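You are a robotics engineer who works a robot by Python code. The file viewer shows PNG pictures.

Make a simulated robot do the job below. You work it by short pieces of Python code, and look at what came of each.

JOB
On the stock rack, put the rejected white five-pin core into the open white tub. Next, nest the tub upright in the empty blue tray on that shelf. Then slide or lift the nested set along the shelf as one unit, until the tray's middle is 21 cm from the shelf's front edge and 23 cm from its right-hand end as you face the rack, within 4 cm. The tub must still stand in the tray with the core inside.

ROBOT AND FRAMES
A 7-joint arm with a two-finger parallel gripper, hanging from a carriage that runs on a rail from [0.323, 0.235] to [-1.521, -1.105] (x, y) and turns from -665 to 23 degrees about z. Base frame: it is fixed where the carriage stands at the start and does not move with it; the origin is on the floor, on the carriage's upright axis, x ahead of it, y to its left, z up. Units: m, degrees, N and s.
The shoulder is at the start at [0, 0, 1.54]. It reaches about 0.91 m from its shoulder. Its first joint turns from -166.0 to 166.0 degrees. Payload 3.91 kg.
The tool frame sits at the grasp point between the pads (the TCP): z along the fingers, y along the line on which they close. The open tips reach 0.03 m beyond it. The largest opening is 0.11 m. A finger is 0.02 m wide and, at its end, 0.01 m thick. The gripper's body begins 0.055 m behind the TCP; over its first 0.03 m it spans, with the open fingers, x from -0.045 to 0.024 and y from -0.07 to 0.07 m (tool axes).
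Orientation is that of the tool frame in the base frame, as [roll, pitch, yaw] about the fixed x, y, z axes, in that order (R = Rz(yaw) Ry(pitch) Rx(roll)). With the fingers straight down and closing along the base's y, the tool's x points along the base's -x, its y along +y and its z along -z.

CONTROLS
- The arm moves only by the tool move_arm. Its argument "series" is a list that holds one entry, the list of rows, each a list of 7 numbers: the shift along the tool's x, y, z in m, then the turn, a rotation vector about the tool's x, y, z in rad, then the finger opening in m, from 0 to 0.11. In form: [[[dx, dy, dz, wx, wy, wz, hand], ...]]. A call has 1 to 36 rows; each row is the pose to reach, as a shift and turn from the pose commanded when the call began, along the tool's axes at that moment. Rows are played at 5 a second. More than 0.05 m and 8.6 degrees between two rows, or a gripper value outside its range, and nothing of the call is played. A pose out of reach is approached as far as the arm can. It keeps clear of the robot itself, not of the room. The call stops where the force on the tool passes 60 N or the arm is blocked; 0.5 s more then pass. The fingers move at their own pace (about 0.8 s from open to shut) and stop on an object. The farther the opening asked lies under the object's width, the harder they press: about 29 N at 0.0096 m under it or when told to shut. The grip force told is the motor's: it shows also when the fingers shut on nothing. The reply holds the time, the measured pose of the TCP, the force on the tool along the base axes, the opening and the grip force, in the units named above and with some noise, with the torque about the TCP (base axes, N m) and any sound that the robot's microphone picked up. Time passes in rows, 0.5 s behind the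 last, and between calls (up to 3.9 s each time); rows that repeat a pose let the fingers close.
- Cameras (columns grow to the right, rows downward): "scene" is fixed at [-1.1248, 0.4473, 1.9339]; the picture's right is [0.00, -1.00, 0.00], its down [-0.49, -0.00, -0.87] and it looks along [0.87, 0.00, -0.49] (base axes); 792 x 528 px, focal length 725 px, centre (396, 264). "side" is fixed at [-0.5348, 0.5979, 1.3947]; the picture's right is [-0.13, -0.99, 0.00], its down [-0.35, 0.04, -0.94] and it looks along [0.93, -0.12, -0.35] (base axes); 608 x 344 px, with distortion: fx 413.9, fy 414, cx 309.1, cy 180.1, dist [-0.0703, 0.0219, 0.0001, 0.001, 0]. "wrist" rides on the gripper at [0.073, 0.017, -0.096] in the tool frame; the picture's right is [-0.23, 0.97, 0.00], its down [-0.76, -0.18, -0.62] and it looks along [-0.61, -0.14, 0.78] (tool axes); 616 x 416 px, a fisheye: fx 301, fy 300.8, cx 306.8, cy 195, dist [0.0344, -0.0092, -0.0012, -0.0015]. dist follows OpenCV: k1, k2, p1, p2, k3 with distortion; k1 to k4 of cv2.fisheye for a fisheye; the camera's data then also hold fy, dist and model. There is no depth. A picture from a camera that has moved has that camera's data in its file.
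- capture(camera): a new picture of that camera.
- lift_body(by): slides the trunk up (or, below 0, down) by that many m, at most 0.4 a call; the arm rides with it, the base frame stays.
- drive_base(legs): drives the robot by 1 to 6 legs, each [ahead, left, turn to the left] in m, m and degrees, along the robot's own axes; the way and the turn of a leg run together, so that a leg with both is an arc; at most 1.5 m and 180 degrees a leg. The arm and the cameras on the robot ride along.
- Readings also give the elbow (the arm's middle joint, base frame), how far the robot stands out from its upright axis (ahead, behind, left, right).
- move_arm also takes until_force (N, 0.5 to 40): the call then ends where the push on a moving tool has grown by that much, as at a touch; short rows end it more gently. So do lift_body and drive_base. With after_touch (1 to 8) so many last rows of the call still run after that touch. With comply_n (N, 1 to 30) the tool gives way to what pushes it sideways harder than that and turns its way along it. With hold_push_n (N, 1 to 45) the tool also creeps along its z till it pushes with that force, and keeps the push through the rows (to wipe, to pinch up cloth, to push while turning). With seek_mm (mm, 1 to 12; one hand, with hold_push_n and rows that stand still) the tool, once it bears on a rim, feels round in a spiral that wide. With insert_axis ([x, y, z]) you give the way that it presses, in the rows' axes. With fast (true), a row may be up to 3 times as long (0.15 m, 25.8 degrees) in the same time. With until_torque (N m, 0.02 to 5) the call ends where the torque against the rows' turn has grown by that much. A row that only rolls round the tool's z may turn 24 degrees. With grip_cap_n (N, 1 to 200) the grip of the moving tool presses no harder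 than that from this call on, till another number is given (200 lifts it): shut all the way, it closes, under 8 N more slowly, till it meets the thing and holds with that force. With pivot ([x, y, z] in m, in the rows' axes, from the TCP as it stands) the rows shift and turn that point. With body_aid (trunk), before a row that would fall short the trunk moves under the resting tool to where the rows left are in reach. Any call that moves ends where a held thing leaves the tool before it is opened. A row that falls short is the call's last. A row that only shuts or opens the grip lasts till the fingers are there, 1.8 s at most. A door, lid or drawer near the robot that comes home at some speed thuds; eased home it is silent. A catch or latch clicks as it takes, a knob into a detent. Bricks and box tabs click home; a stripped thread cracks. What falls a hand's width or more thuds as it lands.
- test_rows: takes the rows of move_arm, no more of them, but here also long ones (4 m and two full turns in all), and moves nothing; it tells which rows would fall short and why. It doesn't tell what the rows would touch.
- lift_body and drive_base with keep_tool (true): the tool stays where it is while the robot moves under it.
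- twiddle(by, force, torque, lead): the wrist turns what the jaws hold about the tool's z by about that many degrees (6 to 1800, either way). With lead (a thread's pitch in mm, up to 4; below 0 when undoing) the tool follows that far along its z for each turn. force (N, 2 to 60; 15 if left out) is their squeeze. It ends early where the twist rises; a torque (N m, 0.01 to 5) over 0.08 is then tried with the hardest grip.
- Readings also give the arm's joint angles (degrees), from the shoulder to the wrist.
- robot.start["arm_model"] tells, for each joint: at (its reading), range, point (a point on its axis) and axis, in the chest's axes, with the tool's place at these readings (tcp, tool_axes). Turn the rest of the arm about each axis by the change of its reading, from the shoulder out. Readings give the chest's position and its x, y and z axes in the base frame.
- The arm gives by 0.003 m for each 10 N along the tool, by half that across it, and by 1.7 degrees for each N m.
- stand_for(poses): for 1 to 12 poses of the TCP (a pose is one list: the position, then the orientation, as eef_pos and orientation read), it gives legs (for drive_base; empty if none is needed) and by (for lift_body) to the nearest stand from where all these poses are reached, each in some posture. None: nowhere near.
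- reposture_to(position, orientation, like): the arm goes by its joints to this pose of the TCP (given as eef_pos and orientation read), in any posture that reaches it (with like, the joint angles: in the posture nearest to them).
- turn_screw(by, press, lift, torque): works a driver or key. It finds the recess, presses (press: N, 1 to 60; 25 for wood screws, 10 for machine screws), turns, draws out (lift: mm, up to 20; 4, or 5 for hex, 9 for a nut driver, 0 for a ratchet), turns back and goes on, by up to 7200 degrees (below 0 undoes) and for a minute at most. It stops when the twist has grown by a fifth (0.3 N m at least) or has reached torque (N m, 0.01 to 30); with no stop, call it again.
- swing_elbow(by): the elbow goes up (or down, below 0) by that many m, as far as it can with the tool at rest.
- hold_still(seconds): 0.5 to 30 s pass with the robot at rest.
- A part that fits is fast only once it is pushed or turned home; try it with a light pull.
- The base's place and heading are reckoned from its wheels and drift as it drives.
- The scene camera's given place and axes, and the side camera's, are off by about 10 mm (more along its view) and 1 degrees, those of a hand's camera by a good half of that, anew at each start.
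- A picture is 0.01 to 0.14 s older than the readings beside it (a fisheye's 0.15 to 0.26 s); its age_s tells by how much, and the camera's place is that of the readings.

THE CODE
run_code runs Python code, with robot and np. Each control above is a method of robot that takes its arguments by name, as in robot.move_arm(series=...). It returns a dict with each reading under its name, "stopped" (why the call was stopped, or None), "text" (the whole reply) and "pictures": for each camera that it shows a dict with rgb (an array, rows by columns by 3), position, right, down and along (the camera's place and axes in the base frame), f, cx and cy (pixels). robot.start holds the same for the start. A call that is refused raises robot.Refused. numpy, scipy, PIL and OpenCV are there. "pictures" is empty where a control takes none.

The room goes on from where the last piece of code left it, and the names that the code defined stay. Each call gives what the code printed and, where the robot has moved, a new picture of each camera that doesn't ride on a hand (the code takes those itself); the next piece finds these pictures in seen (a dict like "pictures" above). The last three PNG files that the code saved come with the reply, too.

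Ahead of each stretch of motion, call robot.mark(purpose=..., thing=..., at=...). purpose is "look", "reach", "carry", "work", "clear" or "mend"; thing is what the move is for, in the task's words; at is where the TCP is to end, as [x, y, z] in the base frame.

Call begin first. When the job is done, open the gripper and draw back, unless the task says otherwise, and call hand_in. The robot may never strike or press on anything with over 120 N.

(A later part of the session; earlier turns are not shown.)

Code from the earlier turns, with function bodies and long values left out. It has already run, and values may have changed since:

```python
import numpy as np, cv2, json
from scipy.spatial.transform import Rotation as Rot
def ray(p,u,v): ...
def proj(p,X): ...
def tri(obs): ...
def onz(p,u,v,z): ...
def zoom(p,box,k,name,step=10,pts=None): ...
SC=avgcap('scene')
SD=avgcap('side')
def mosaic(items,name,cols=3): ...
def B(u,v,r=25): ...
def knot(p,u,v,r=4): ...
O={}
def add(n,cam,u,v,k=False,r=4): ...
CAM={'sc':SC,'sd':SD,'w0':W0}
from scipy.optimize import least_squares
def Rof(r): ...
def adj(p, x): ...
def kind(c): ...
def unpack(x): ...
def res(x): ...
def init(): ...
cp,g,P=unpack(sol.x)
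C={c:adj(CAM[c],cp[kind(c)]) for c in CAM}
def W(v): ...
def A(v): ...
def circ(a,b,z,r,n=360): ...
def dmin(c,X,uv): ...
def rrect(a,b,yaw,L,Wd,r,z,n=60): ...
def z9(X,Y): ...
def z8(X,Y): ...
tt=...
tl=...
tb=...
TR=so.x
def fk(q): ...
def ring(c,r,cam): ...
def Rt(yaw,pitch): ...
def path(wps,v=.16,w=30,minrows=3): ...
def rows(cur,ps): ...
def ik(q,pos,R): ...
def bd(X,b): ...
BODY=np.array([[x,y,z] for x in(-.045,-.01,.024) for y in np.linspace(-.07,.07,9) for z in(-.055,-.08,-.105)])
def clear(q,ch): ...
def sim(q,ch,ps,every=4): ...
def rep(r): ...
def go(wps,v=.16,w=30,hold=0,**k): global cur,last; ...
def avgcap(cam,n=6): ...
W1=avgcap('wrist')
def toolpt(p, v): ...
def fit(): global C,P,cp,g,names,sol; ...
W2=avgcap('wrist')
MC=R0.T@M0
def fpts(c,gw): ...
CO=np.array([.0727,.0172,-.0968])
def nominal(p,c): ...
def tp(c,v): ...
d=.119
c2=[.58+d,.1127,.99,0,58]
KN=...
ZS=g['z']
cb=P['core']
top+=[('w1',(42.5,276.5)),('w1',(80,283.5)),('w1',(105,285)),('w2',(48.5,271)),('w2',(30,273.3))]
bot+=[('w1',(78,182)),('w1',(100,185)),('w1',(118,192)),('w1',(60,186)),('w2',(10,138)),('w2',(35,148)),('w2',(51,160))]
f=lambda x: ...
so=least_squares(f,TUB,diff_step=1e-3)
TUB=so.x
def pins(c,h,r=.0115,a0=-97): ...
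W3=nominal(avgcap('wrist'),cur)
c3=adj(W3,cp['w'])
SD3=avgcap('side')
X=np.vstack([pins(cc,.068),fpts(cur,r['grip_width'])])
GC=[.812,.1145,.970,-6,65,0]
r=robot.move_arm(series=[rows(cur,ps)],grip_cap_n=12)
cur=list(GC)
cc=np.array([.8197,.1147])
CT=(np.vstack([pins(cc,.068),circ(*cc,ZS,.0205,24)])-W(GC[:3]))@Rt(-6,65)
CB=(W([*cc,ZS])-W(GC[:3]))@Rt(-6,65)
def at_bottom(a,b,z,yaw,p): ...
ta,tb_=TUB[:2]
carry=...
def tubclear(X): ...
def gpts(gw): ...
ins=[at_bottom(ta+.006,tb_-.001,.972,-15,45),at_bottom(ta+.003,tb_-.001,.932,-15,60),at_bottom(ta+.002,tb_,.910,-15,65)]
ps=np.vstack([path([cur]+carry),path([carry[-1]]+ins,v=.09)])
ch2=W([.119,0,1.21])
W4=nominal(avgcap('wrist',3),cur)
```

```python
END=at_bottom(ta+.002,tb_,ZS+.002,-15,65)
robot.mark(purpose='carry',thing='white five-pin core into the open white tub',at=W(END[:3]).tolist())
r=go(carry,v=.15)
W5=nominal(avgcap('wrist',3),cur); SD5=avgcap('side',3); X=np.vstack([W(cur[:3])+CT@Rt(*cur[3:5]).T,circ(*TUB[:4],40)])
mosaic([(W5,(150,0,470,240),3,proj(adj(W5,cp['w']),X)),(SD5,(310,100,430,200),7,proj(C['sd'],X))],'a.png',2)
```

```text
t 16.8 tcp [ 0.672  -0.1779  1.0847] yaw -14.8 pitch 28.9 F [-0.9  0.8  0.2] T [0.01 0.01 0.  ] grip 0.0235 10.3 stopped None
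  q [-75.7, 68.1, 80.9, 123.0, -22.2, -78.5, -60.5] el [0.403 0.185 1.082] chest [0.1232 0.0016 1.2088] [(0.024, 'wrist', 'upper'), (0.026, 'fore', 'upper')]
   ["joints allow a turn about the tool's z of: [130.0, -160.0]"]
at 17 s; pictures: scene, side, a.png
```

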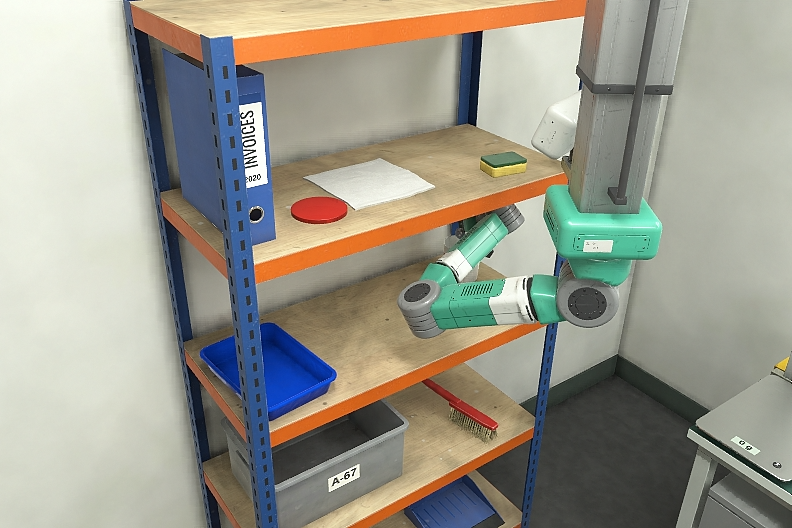

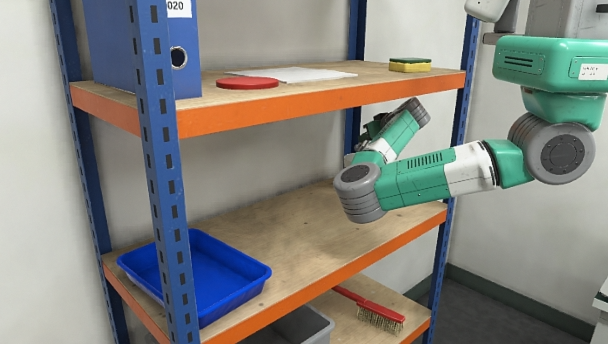

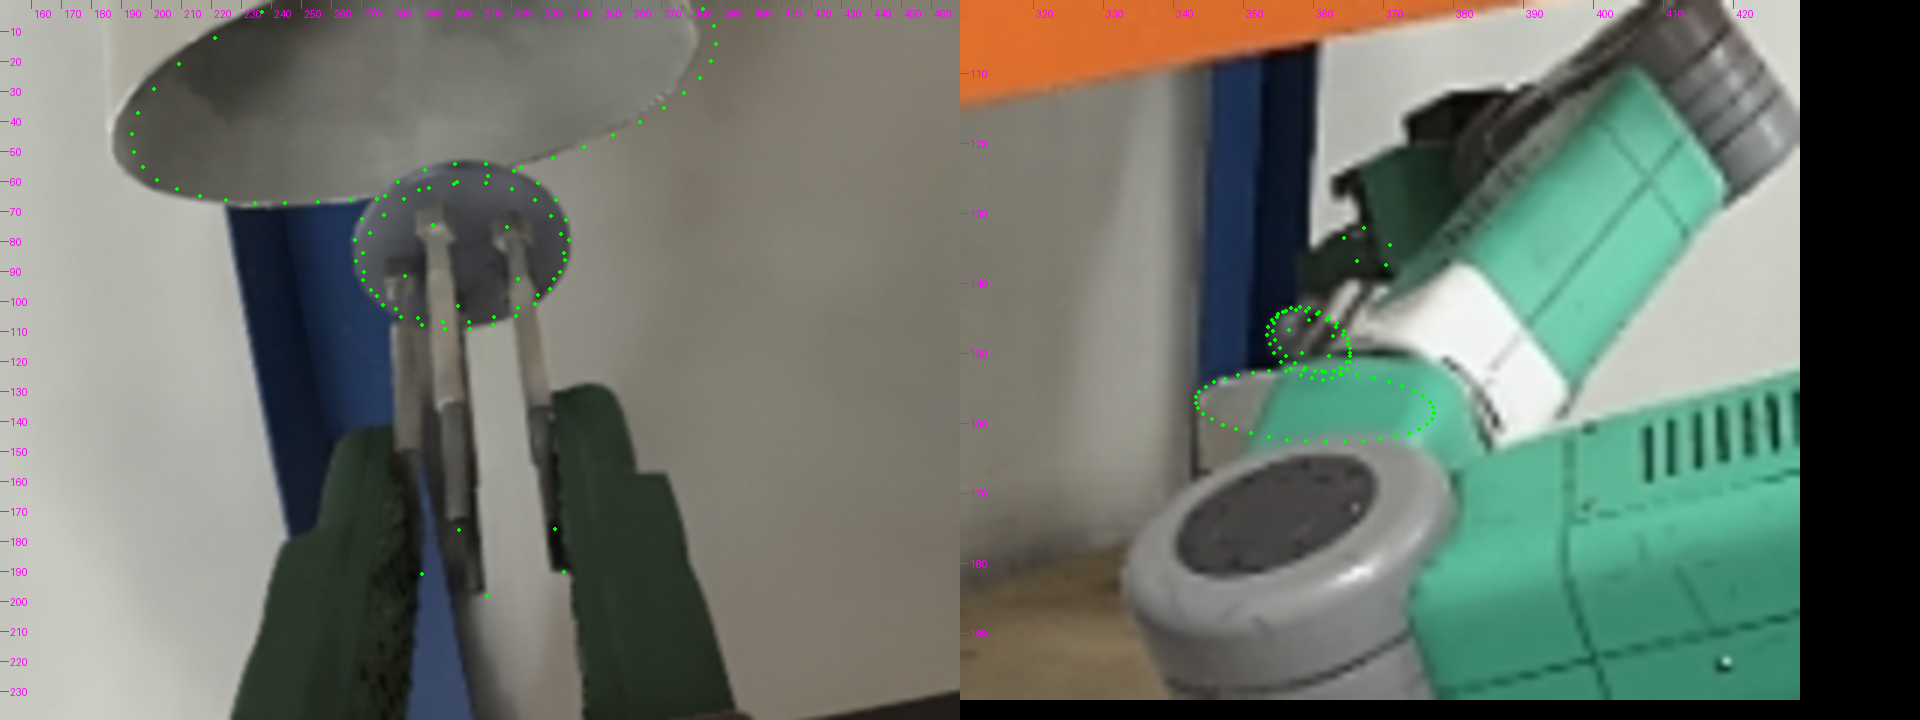

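```python
ta,tb_=.7105,-.1905; TUB[:2]=ta,tb_
ins=[at_bottom(ta+.006,tb_-.001,.972,-15,45),at_bottom(ta+.003,tb_-.001,.932,-15,60),at_bottom(ta+.002,tb_,.909,-15,65)]
r=go(ins,v=.09)
if r['stopped'] is None:
    r=go([at_bottom(ta+.002,tb_,.896,-15,65)],v=.012,until_force=2.5); print(r['text'])
W6=nominal(avgcap('wrist',3),cur); zoom(W6,(0,0,616,416),2,'a.png',20)
```

```text
t 19.1 tcp [ 0.7095 -0.1888  0.9812] yaw -14.8 pitch 65.0 F [ 0.  -0.1 -0.3] T [0. 0. 0.] grip 0.0234 10.1 stopped None
  q [-62.7, 71.2, 77.7, 94.5, -53.1, -86.1, -47.3] el [0.442 0.119 1.101] chest [0.1231 0.0017 1.209 ] [(0.04, 'wrist', 'upper'), (0.042, 'fore', 'upper')]
   ["joints allow a turn about the tool's z of: [230.0, -220.0]"]
t 20.9 tcp [ 0.7087 -0.1878  0.9729] yaw -14.8 pitch 65.0 F [-0.3 -0.   0. ] T [ 0.02  0.03 -0.03] grip 0.0234 9.8 stopped stopped in row 7: the force on the tool changed by as much as was asked; the commanded pose now lies on the row's line, as far along as the tool got
  q [-62.9, 70.4, 78.2, 94.2, -52.4, -85.5, -47.0] el [0.44  0.12  1.099] chest [0.1232 0.0017 1.2089] [(0.049, 'wrist', 'upper'), (0.051, 'fore', 'upper')]
   ["joints allow a turn about the tool's z of: [230.0, -220.0]", "stopped in row 7: the force on the tool changed by as much as was asked; the commanded pose now lies on the row's line, as far along as the tool got"]
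t: 20.9
eef_pos: [0.6837, 0.2646, 0.9729]
orientation: [-180.0, 25.0, -158.8]
wrist_force: [-0.2, -0.2, 0.0]
torque: [0.0, 0.04, -0.03]
grip_width: 0.0234
grip_force: 9.8
joint angles: [-62.9, 70.4, 78.2, 94.2, -52.4, -85.5, -47.0]
elbow: [0.2861, 0.3556, 1.0989]
joints allow a turn about the tool's z of: [230.0, -220.0]
trunk travel left (down, up): [-0.131, 0.449]
robot x, y, heading: [0.0973, 0.0738, -0.2]
stands out: [0.613, 0.095, 0.365, 0.095]
chest position: [0.0987, 0.0738, 1.2089]
chest axes: [[1.0, 0.0, 0.0], [0.0, 1.0, 0.0], [0.0, 0.0, 1.0]]
stopped in row 7: the force on the tool changed by as much as was asked; the commanded pose now lies on the row's line, as far along as the tool got
at 21 s; pictures: scene, side, a.png
```

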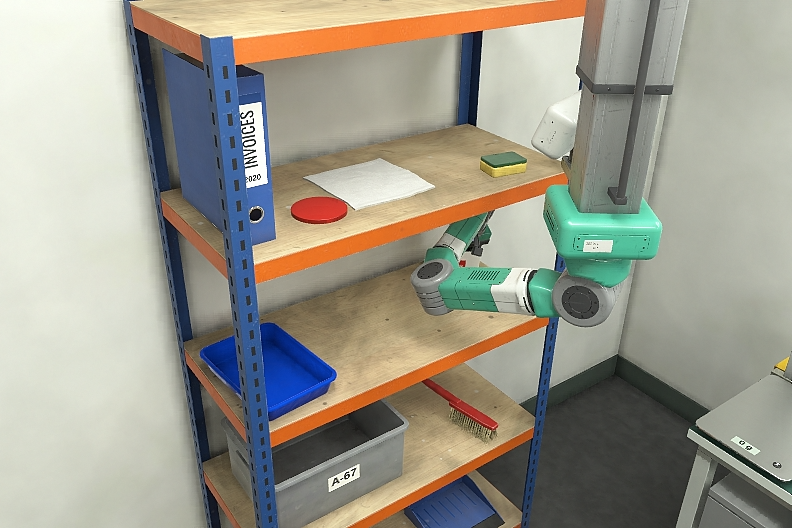

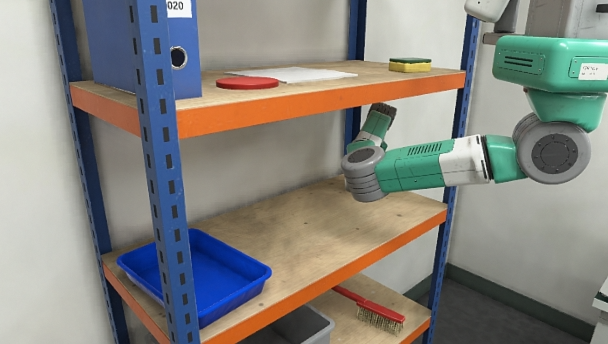

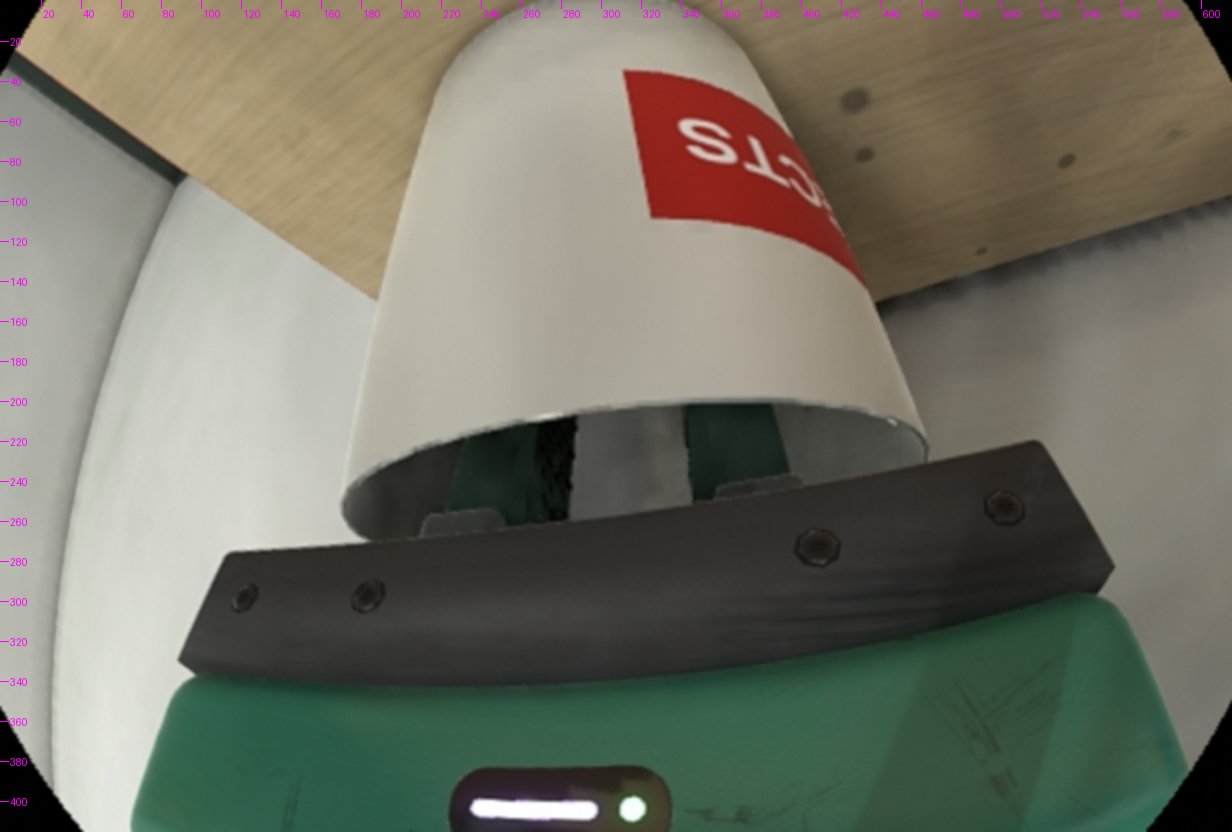

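```python
cur[2]=.973; W6=nominal(W6,cur); C['w6']=adj(W6,cp['w']); C['w5']=adj(W5,cp['w'])
t2=[('w6',q) for q in[(170.5,252),(185,234),(230,217),(290,205),(360,199),(420,201),(452,210),(464,224),(178,266)]]+[('w5',q) for q in[(187,45),(200,61.5),(235,68),(340,49),(375,26),(382,10),(210,12)]]
f=lambda x:[dmin(C[c],circ(x[0],x[1],x[2],x[3],6000),uv) for c,uv in t2]
so=least_squares(f,TUB[:4],diff_step=1e-3); print('tub',so.x.round(4),np.round(so.fun,1))
for n,uv in(('kE',(427,50)),('kJ',(432,77)),('kG',(533,80))): print(n,P[n].round(4),A(onz(C['w6'],*uv,ZS)).round(4))
print('right end',A(onz(C['w6'],93,87,ZS)).round(4),A(onz(C['w6'],187,149,ZS)).round(4))
# poses gain a roll about the heading: [a,b,z,yaw,pitch,grip,roll]
def RP(q):
    ro=q[6] if len(q)>6 else 0; h=W([np.cos(np.radians(q[3])),np.sin(np.radians(q[3])),0])
    return Rot.from_rotvec(h*np.radians(ro)).as_matrix()@Rt(q[3],q[4])
def rows(cur,ps):
    R0=RP(cur)
    return [[*map(float,R0.T@W(np.array(q[:3])-np.array(cur[:3]))),*map(float,Rot.from_matrix(R0.T@RP(q)).as_rotvec()),float(np.clip(q[5],0,.11))] for q in ps]
cur=list(cur[:6])+[0]
def rel(c,fw,lf,z,yaw,p,gw,ro=0):
    y=np.radians(yaw); return [c[0]+fw*np.cos(y)-lf*np.sin(y),c[1]+fw*np.sin(y)+lf*np.cos(y),z,yaw,p,gw,ro]
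TUB[:4]=so.x; ta,tb_=TUB[:2]
out=[rel(cur,-.004,0,1.003,-15,59,.037),rel(cur,-.012,0,1.034,-15,46,.037),rel(TUB,-.013,-.022,1.046,-15,39,.037,2),rel(TUB,-.012,-.047,1.037,-15,37,.037,3.6),rel(TUB,-.008,-.0505,1.018,-15,37,.035,3.6),rel(TUB,-.005,-.0505,TUB[2]-.004,-15,37,.032,3.6)]
ps=path([cur]+out,v=.08); sim(r['joint angles'],ch2,ps,2)
print([float(round(tubclear(W(q[:3])+gpts(.037)@RP(q).T),3)) for q in ps])
```

```text
tub [ 0.7076 -0.19    1.003   0.0545] [1.1 1.  0.5 0.9 0.7 0.6 0.9 0.5 0.3 1.5 0.1 1.3 1.9 0.4 0.6 0.2]
kE [ 0.7304 -0.1186  0.8968] [ 0.7252 -0.1184  0.8967]
kJ [ 0.7532 -0.1172  0.8967] [ 0.7481 -0.1189  0.8967]
kG [ 0.7863 -0.0401  0.8967] [ 0.7812 -0.0419  0.8967]
right end [ 0.6389 -0.2961  0.8967] [ 0.7231 -0.295   0.8967]
0 [  0.704  -0.189   0.978 -15.     64.31    0.009   0.   ] [-63.  70.  78.  95. -52. -85. -47.] el [0.44 0.12 1.1 ] wr [ 0.62 -0.17  1.16] [(0.046, 'wrist', 'upper'), (0.048, 'fore', 'upper')]
2 [  0.701  -0.188   1.004 -15.     58.781   0.037   0.   ] [-65.  71.  78. 100. -49. -85. -50.] el [0.43 0.13 1.1 ] wr [ 0.6  -0.16  1.18] [(0.03, 'wrist', 'upper'), (0.032, 'fore', 'upper')]
4 [  0.694  -0.186   1.032 -15.     46.921   0.037   0.   ] [-70.  70.  79. 109. -39. -81. -54.] el [0.42 0.16 1.1 ] wr [ 0.56 -0.15  1.18] [(0.027, 'wrist', 'upper'), (0.029, 'fore', 'upper')]
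6 [  0.689  -0.211   1.046 -15.     38.6     0.037   2.251] [-68.  69.  81. 113. -29. -79. -59.] el [0.42 0.15 1.09] wr [ 0.53 -0.17  1.17] [(0.035, 'wrist', 'upper'), (0.037, 'fore', 'upper')]
8 [  0.685  -0.235   1.031 -15.     37.      0.037   3.6  ] [-65.  68.  83. 112. -25. -79. -62.] el [0.42 0.13 1.08] wr [ 0.53 -0.19  1.15] [(0.048, 'wrist', 'pFR'), (0.05, 'fore', 'pFR')]
10 [  0.689  -0.237   1.004 -15.     37.      0.033   3.6  ] [-65.  66.  85. 110. -22. -76. -62.] el [0.42 0.13 1.07] wr [ 0.53 -0.2   1.13] [(0.05, 'wrist', 'pFR'), (0.052, 'fore', 'pFR')]
11 [  0.69   -0.237   0.999 -15.     37.      0.032   3.6  ] [-66.  65.  85. 110. -21. -76. -63.] el [0.42 0.13 1.06] wr [ 0.53 -0.2   1.12] [(0.05, 'wrist', 'pFR'), (0.052, 'fore', 'pFR')]
[0.011, 0.013, 0.016, 0.019, 0.025, 0.021, 0.015, 0.012, 0.012, 0.014, 0.013, 0.01]
at 21 s; pictures: none, as the robot has not moved
```

```python
robot.mark(purpose='clear',thing='white five-pin core',at=W(cur[:3]).tolist())
cur[5]=.037; r=robot.move_arm(series=[rows(cur,[cur])]); rep(r)
robot.mark(purpose='reach',thing='open white tub',at=W(out[-1][:3]).tolist())
r=go(out,v=.08)
W7=avgcap('wrist',3); zoom(W7,(0,0,616,416),2,'a.png',20)
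```

```text
t 21.5 tcp [ 0.7089 -0.1885  0.9737] yaw -14.8 pitch 65.0 F [ 0.5 -0.3  1.3] T [ 0.01  0.02 -0.05] grip 0.0366 0.0 stopped None
  q [-62.8, 70.4, 78.2, 94.3, -52.3, -85.6, -47.2] el [0.44  0.12  1.099] chest [0.1231 0.0017 1.209 ] [(0.049, 'wrist', 'upper'), (0.051, 'fore', 'upper')]
   ['mean force: [0.05, 0.25, -0.17]', "joints allow a turn about the tool's z of: [230.0, -220.0]"]
t 24.3 tcp [ 0.6935 -0.2371  0.9997] yaw -14.8 pitch 37.1 F [-0.2  0.3  0. ] T [-0.03  0.04  0.01] grip 0.033 0.1 stopped None
  q [-64.4, 66.5, 85.7, 109.4, -20.7, -78.4, -61.5] el [0.428 0.123 1.066] chest [0.1227 0.0008 1.208 ] [(0.047, 'wrist', 'pFR'), (0.049, 'fore', 'pFR')]
   ["joints allow a turn about the tool's z of: [150.0, -160.0]"]
at 24 s; pictures: scene, side, a.png
```

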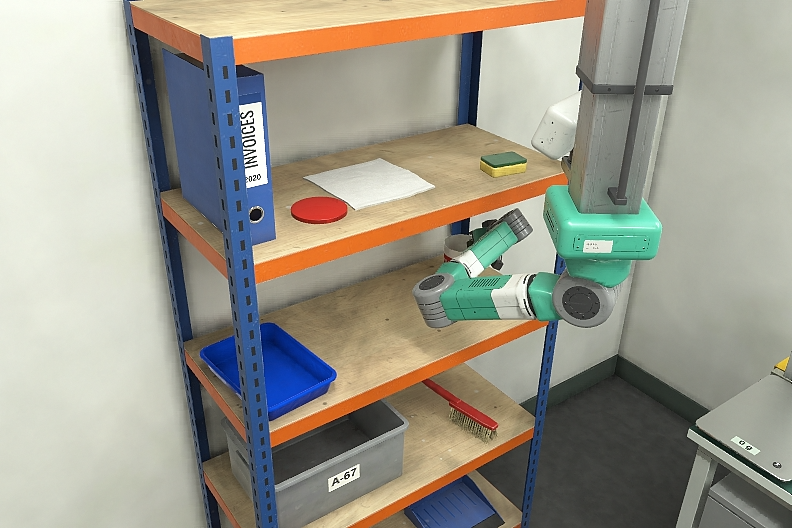

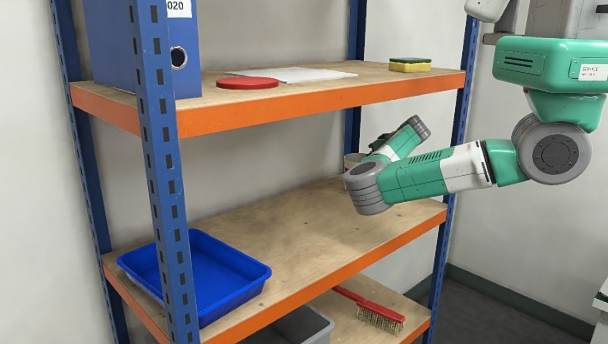

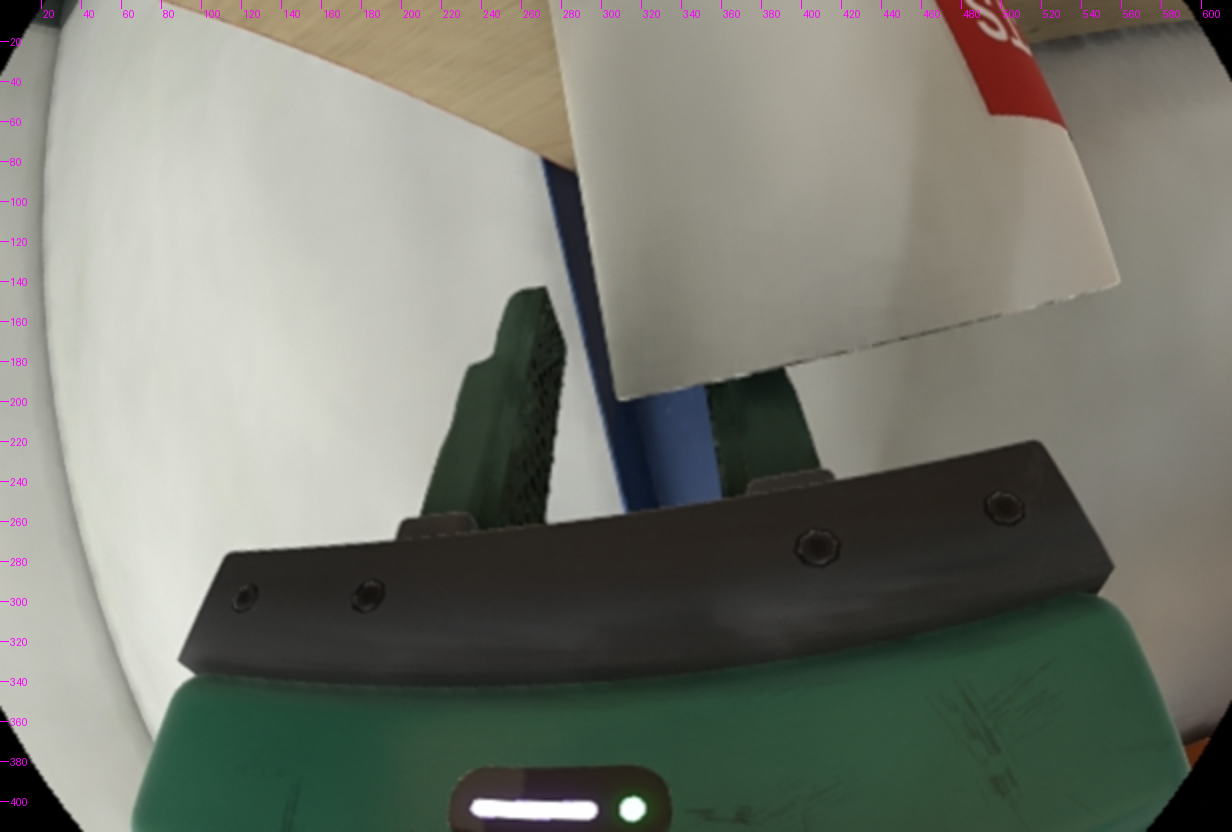

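```python
def nominal(p,c):
    q=dict(p); R=RP(c); q['position']=W(c[:3])+R@CO; q['right'],q['down'],q['along']=(R@MC).T; return q
def wcam(n=3): return adj(nominal(avgcap('wrist',n),cur),cp['w'])
cur[5]=0; r=robot.move_arm(series=[rows(cur,[cur,cur])],grip_cap_n=15); rep(r)
GT=list(cur)
TT=(np.vstack([circ(*TUB[:4],48),circ(ta,tb_,ZS,TUB[4],48)])-W(cur[:3]))@RP(cur)
c8=wcam(); zoom(c8,(0,0,616,416),2,'a.png',20,proj(c8,W(cur[:3])+TT@RP(cur).T))
tt2=tt+[('w1',(590,156)),('w1',(612,152.5))]
f=lambda x:[dmin(C[c],rrect(*x[:7],n=200),uv) for c,uv in tt2]+[dmin(C[c],rrect(*x[:6],x[6]-x[8],n=200),uv) for c,uv in tl]+[dmin(C[c],rrect(*x[:3],x[3]-2*x[7],x[4]-2*x[7],.012,ZS,n=200),uv) for c,uv in tb]+[(x[8]-.004)/.003]
so=least_squares(f,TR,diff_step=1e-3,bounds=([0,0,-1,0,0,.01,.9,0,0],[1,1,1,1,1,.04,1,.05,.02])); TR=so.x; print('tray',TR.round(4),np.round(so.fun,1))
```

```text
t 25.9 tcp [ 0.6934 -0.2372  0.9996] yaw -14.7 pitch 37.0 F [-0.6  0.7  0.4] T [-0.01  0.02  0.01] grip 0.0096 15.3 stopped None
  q [-64.4, 66.5, 85.7, 109.4, -20.7, -78.4, -61.5] el [0.428 0.123 1.066] chest [0.1228 0.0008 1.208 ] [(0.047, 'wrist', 'pFR'), (0.049, 'fore', 'pFR')]
   ['mean force: [-0.06, 0.06, -0.04]', "joints allow a turn about the tool's z of: [150.0, -160.0]"]
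tray [0.5885 0.4843 0.0929 0.2851 0.2025 0.0237 0.9463 0.0198 0.0055] [0.3 0.1 0.1 0.1 0.1 0.2 0.1 0.1 0.4 0.1 0.  0.1 0.3 0.2 0.1 0.4 0.3 0.9 0.1 0.2 0.  0.  0.5 0.1 0.6 0.4 0.5 0.7 0.2 0.7 0.3 0.  0.4 0.2 0.5 0.9 0.5]
at 26 s; pictures: scene, side, a.png
```

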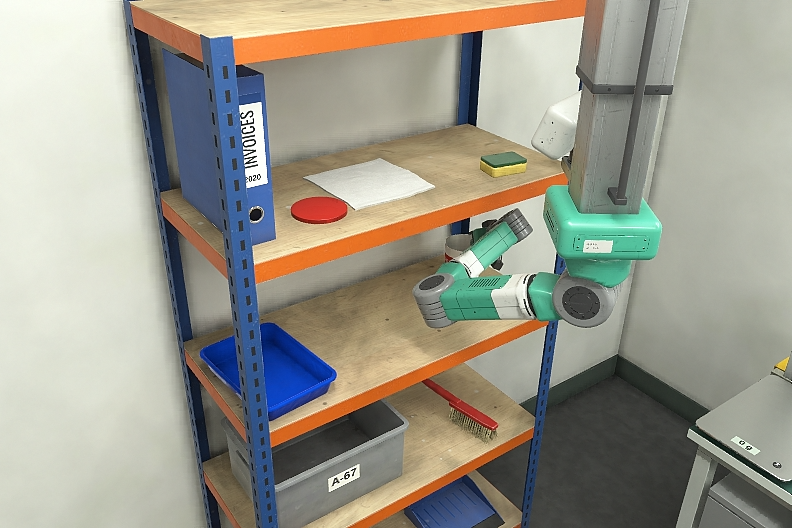

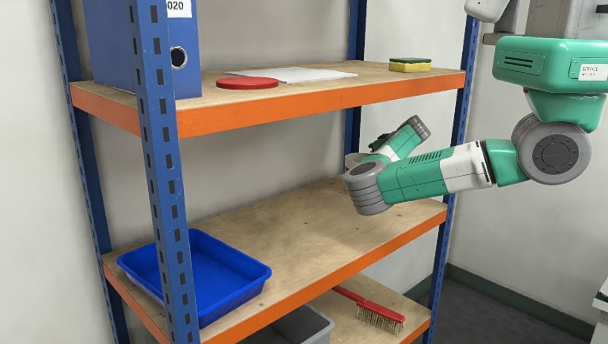

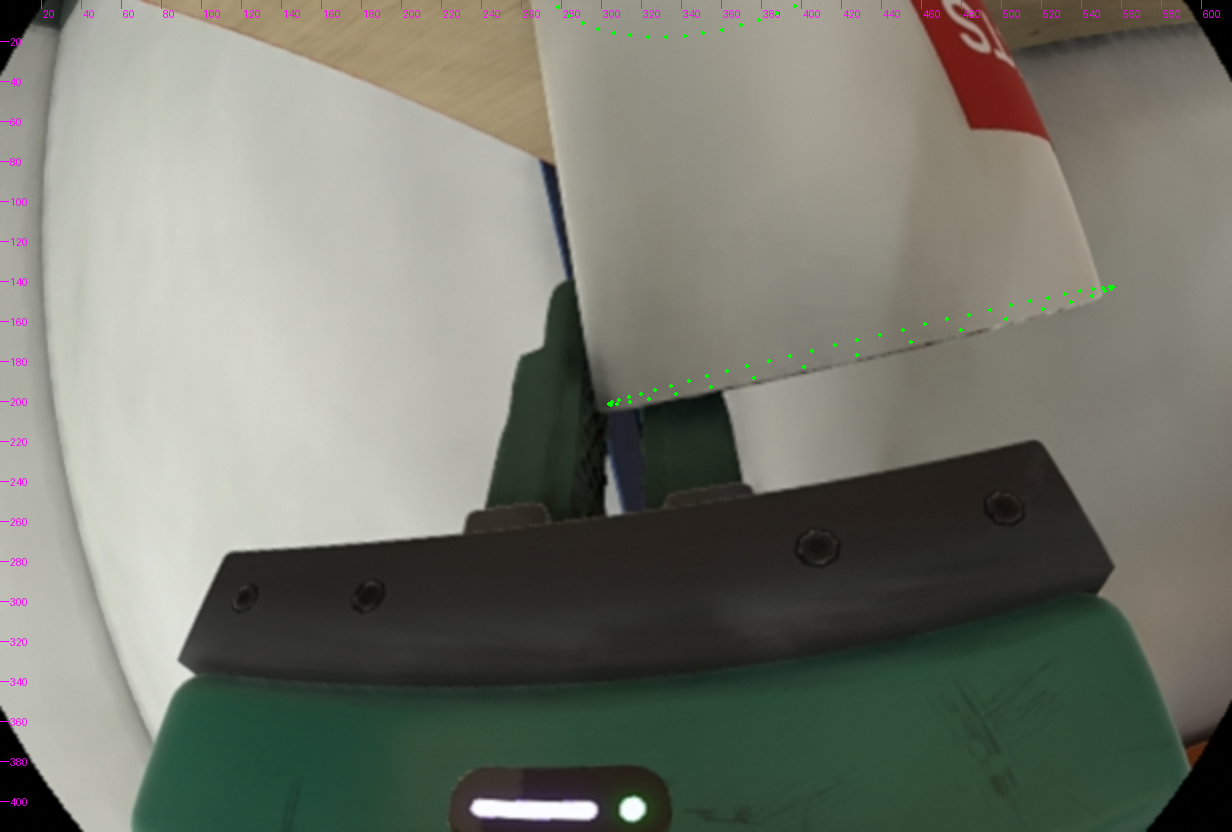

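```python
TC=[.597,.485]
def tubpose(c,lift,yaw): return rel(c,-.005,-.049,GT[2]+lift,yaw,37,0,3.6)
w1=[tubpose([ta-.003,tb_+.008],.028,-15),tubpose([.685,-.10],.058,-11),tubpose([.625,.25],.067,1)]
w2=[tubpose([.60,.45],.067,5),tubpose([TC[0],TC[1]-.002],.052,5),tubpose(TC,.013,5)]
sim(r['joint angles'],ch2,np.vstack([path([cur]+w1),path([w1[-1]]+w2,v=.12)]),4)
robot.mark(purpose='carry',thing='white tub into the blue tray',at=W(tubpose(TC,.003,5)[:3]).tolist())
r=go(w1,v=.15)
c9=wcam(); X=W(cur[:3])+TT@RP(cur).T; SD9=avgcap('side',3)
zoom(c9,(0,0,616,416),2,'a.png',20,proj(c9,X)); zoom(SD9,(170,110,370,290),5,'b.png',20,proj(C['sd'],X))
```

```text
0 [  0.689  -0.235   1.01  -15.     37.      0.      3.6  ] [-66.  66.  84. 110. -22. -77. -62.] el [0.42 0.13 1.07] wr [ 0.53 -0.19  1.13] [(0.051, 'wrist', 'pFR'), (0.053, 'fore', 'pFR')]
4 [  0.669  -0.14    1.057 -10.693  37.      0.      3.6  ] [-79.  68.  81. 122. -28. -82. -59.] el [0.39 0.2  1.08] wr [ 0.51 -0.11  1.18] [(0.028, 'wrist', 'upper'), (0.03, 'fore', 'upper')]
8 [ 0.65  -0.02   1.063 -5.873 37.     0.     3.6  ] [-98.  67.  82. 129. -33. -79. -53.] el [0.31 0.27 1.07] wr [ 0.49 -0.    1.19] [(0.023, 'wrist', 'upper'), (0.025, 'fore', 'upper')]
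12 [ 0.632  0.105  1.065 -1.628 37.     0.     3.6  ] [-115.   67.   81.  129.  -40.  -71.  -43.] el [0.22 0.32 1.07] wr [0.47 0.11 1.19] [(0.02, 'wrist', 'upper'), (0.022, 'fore', 'upper')]
16 [ 0.621  0.201  1.066  1.    37.     0.     3.6  ] [-126.   67.   80.  124.  -49.  -64.  -33.] el [0.16 0.33 1.08] wr [0.46 0.2  1.19] [(0.02, 'wrist', 'upper'), (0.022, 'fore', 'upper')]
20 [ 0.613  0.273  1.066  3.187 37.     0.     3.6  ] [-131.   68.   79.  118.  -55.  -60.  -24.] el [0.13 0.34 1.09] wr [0.45 0.26 1.19] [(0.02, 'wrist', 'upper'), (0.022, 'fore', 'upper')]
24 [ 0.603  0.363  1.066  4.824 37.     0.     3.6  ] [-134.   70.   78.  107.  -65.  -55.  -11.] el [0.11 0.34 1.1 ] wr [0.44 0.35 1.19] [(0.02, 'wrist', 'upper'), (0.022, 'fore', 'upper')]
28 [ 0.596  0.435  1.038  5.    37.     0.     3.6  ] [-135.   69.   77.   95.  -73.  -51.    4.] el [0.1  0.34 1.09] wr [0.43 0.42 1.16] [(0.047, 'wrist', 'upper'), (0.049, 'fore', 'upper')]
30 [ 0.596  0.436  1.012  5.    37.     0.     3.6  ] [-135.   67.   79.   94.  -72.  -49.    6.] el [0.1  0.33 1.08] wr [0.43 0.42 1.14] [(0.067, 'body', 'pFL'), (0.074, 'wrist', 'upper')]
t 29.9 tcp [0.6246 0.2002 1.0661] yaw 0.8 pitch 36.9 F [ 0.1  0.5 -0.3] T [-0.05  0.04 -0.01] grip 0.0096 15.8 stopped None
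  q [-125.6, 68.9, 81.3, 125.2, -46.4, -64.9, -32.8] el [0.163 0.334 1.087] chest [ 0.1233 -0.0003  1.2102] [(0.018, 'wrist', 'upper'), (0.02, 'fore', 'upper')]
   ["joints allow a turn about the tool's z of: [140.0, -180.0]"]
at 30 s; pictures: scene, side, a.png, b.png
```

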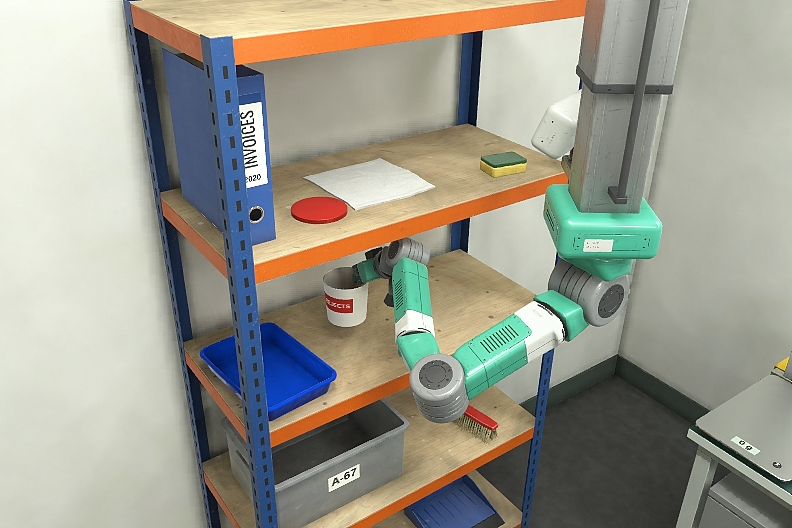

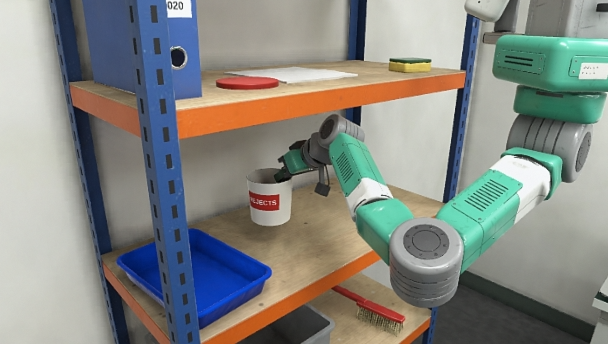

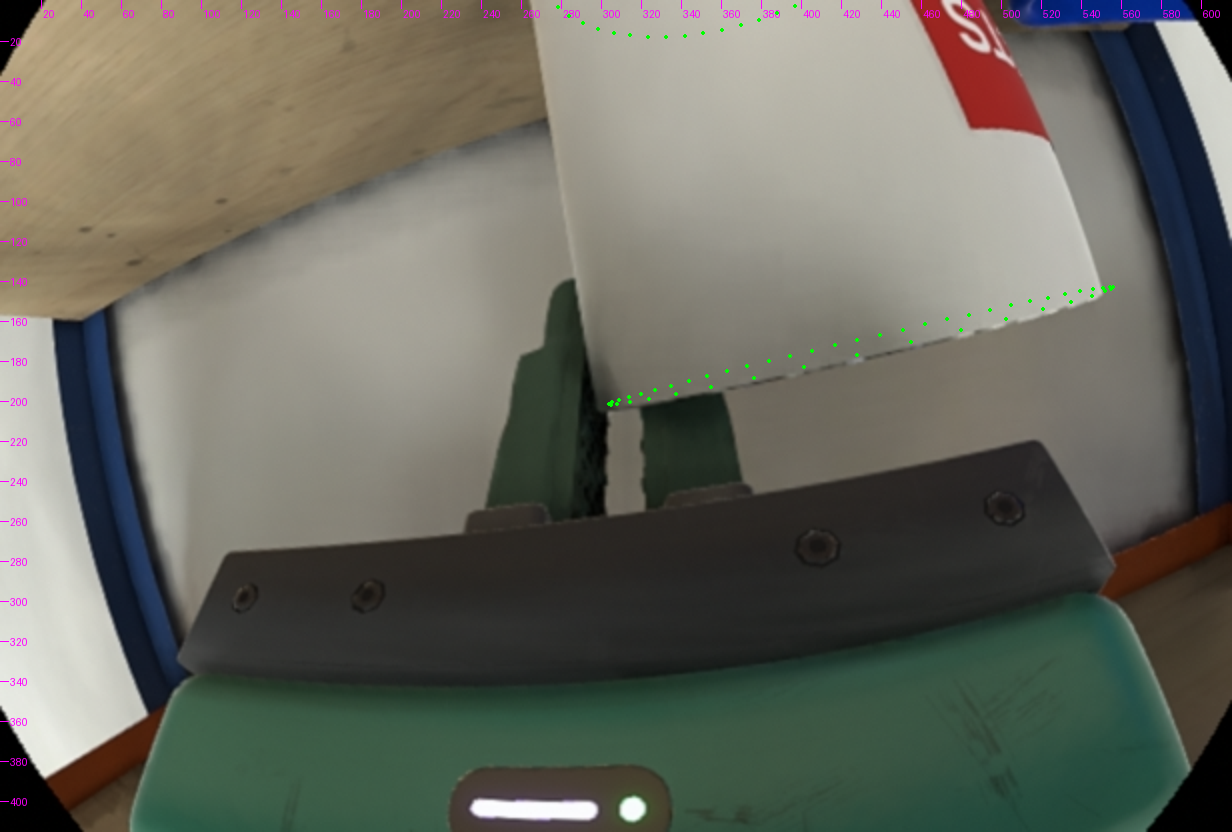

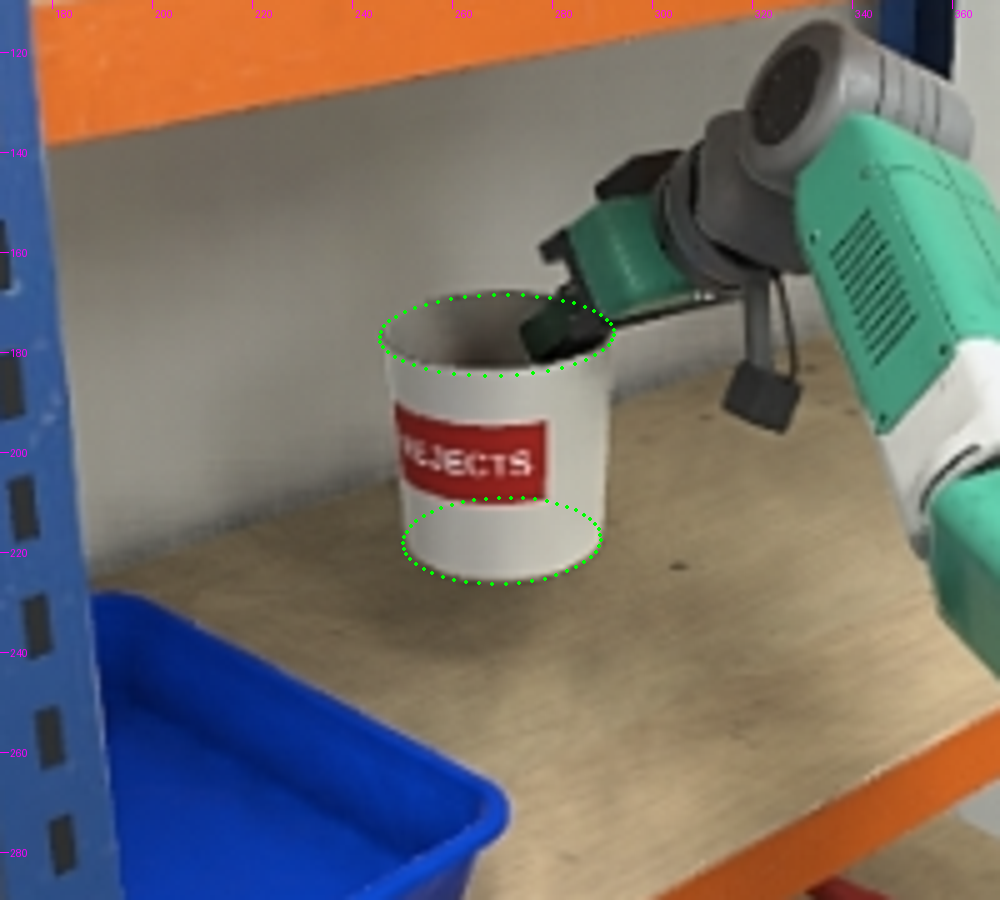

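```python
r=go(w2,v=.12)
if r['stopped'] is None:
    r=go([tubpose(TC,-.003,5)],v=.012,until_force=2.5)
SD10=avgcap('side',3); SC10=avgcap('scene',3)
mosaic([(SD10,(100,150,320,340),4),(SC10,(180,250,400,440),4)],'b.png',2)
c10=wcam(); zoom(c10,(0,0,616,416),2,'a.png',20)
```

```text
t 33.2 tcp [0.5996 0.4367 1.0125] yaw 5.3 pitch 36.8 F [-0.5 -0.6  0.1] T [-0.03 -0.02 -0.01] grip 0.0096 15.7 stopped None
  q [-135.7, 68.7, 80.8, 96.1, -68.7, -47.6, 3.7] el [0.103 0.336 1.086] chest [0.1233 0.0009 1.2083] [(0.07, 'body', 'pFL'), (0.073, 'wrist', 'upper')]
   ["joints allow a turn about the tool's z of: [180.0, -200.0]"]
t 35.2 tcp [0.5987 0.4347 1.0029] yaw 5.2 pitch 37.0 F [-0.  -0.2  0.4] T [0.   0.02 0.03] grip 0.0096 15.6 stopped stopped in row 7: the force on the tool changed by as much as was asked; the commanded pose now lies on the row's line, as far along as the tool got
  q [-135.7, 67.6, 81.2, 95.7, -67.9, -47.2, 4.1] el [0.102 0.331 1.077] chest [0.1232 0.001  1.2083] [(0.071, 'body', 'pFL'), (0.082, 'cam', 'shelf')]
   ["joints allow a turn about the tool's z of: [180.0, -200.0]", "stopped in row 7: the force on the tool changed by as much as was asked; the commanded pose now lies on the row's line, as far along as the tool got"]
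at 35 s; pictures: scene, side, b.png, a.png
```

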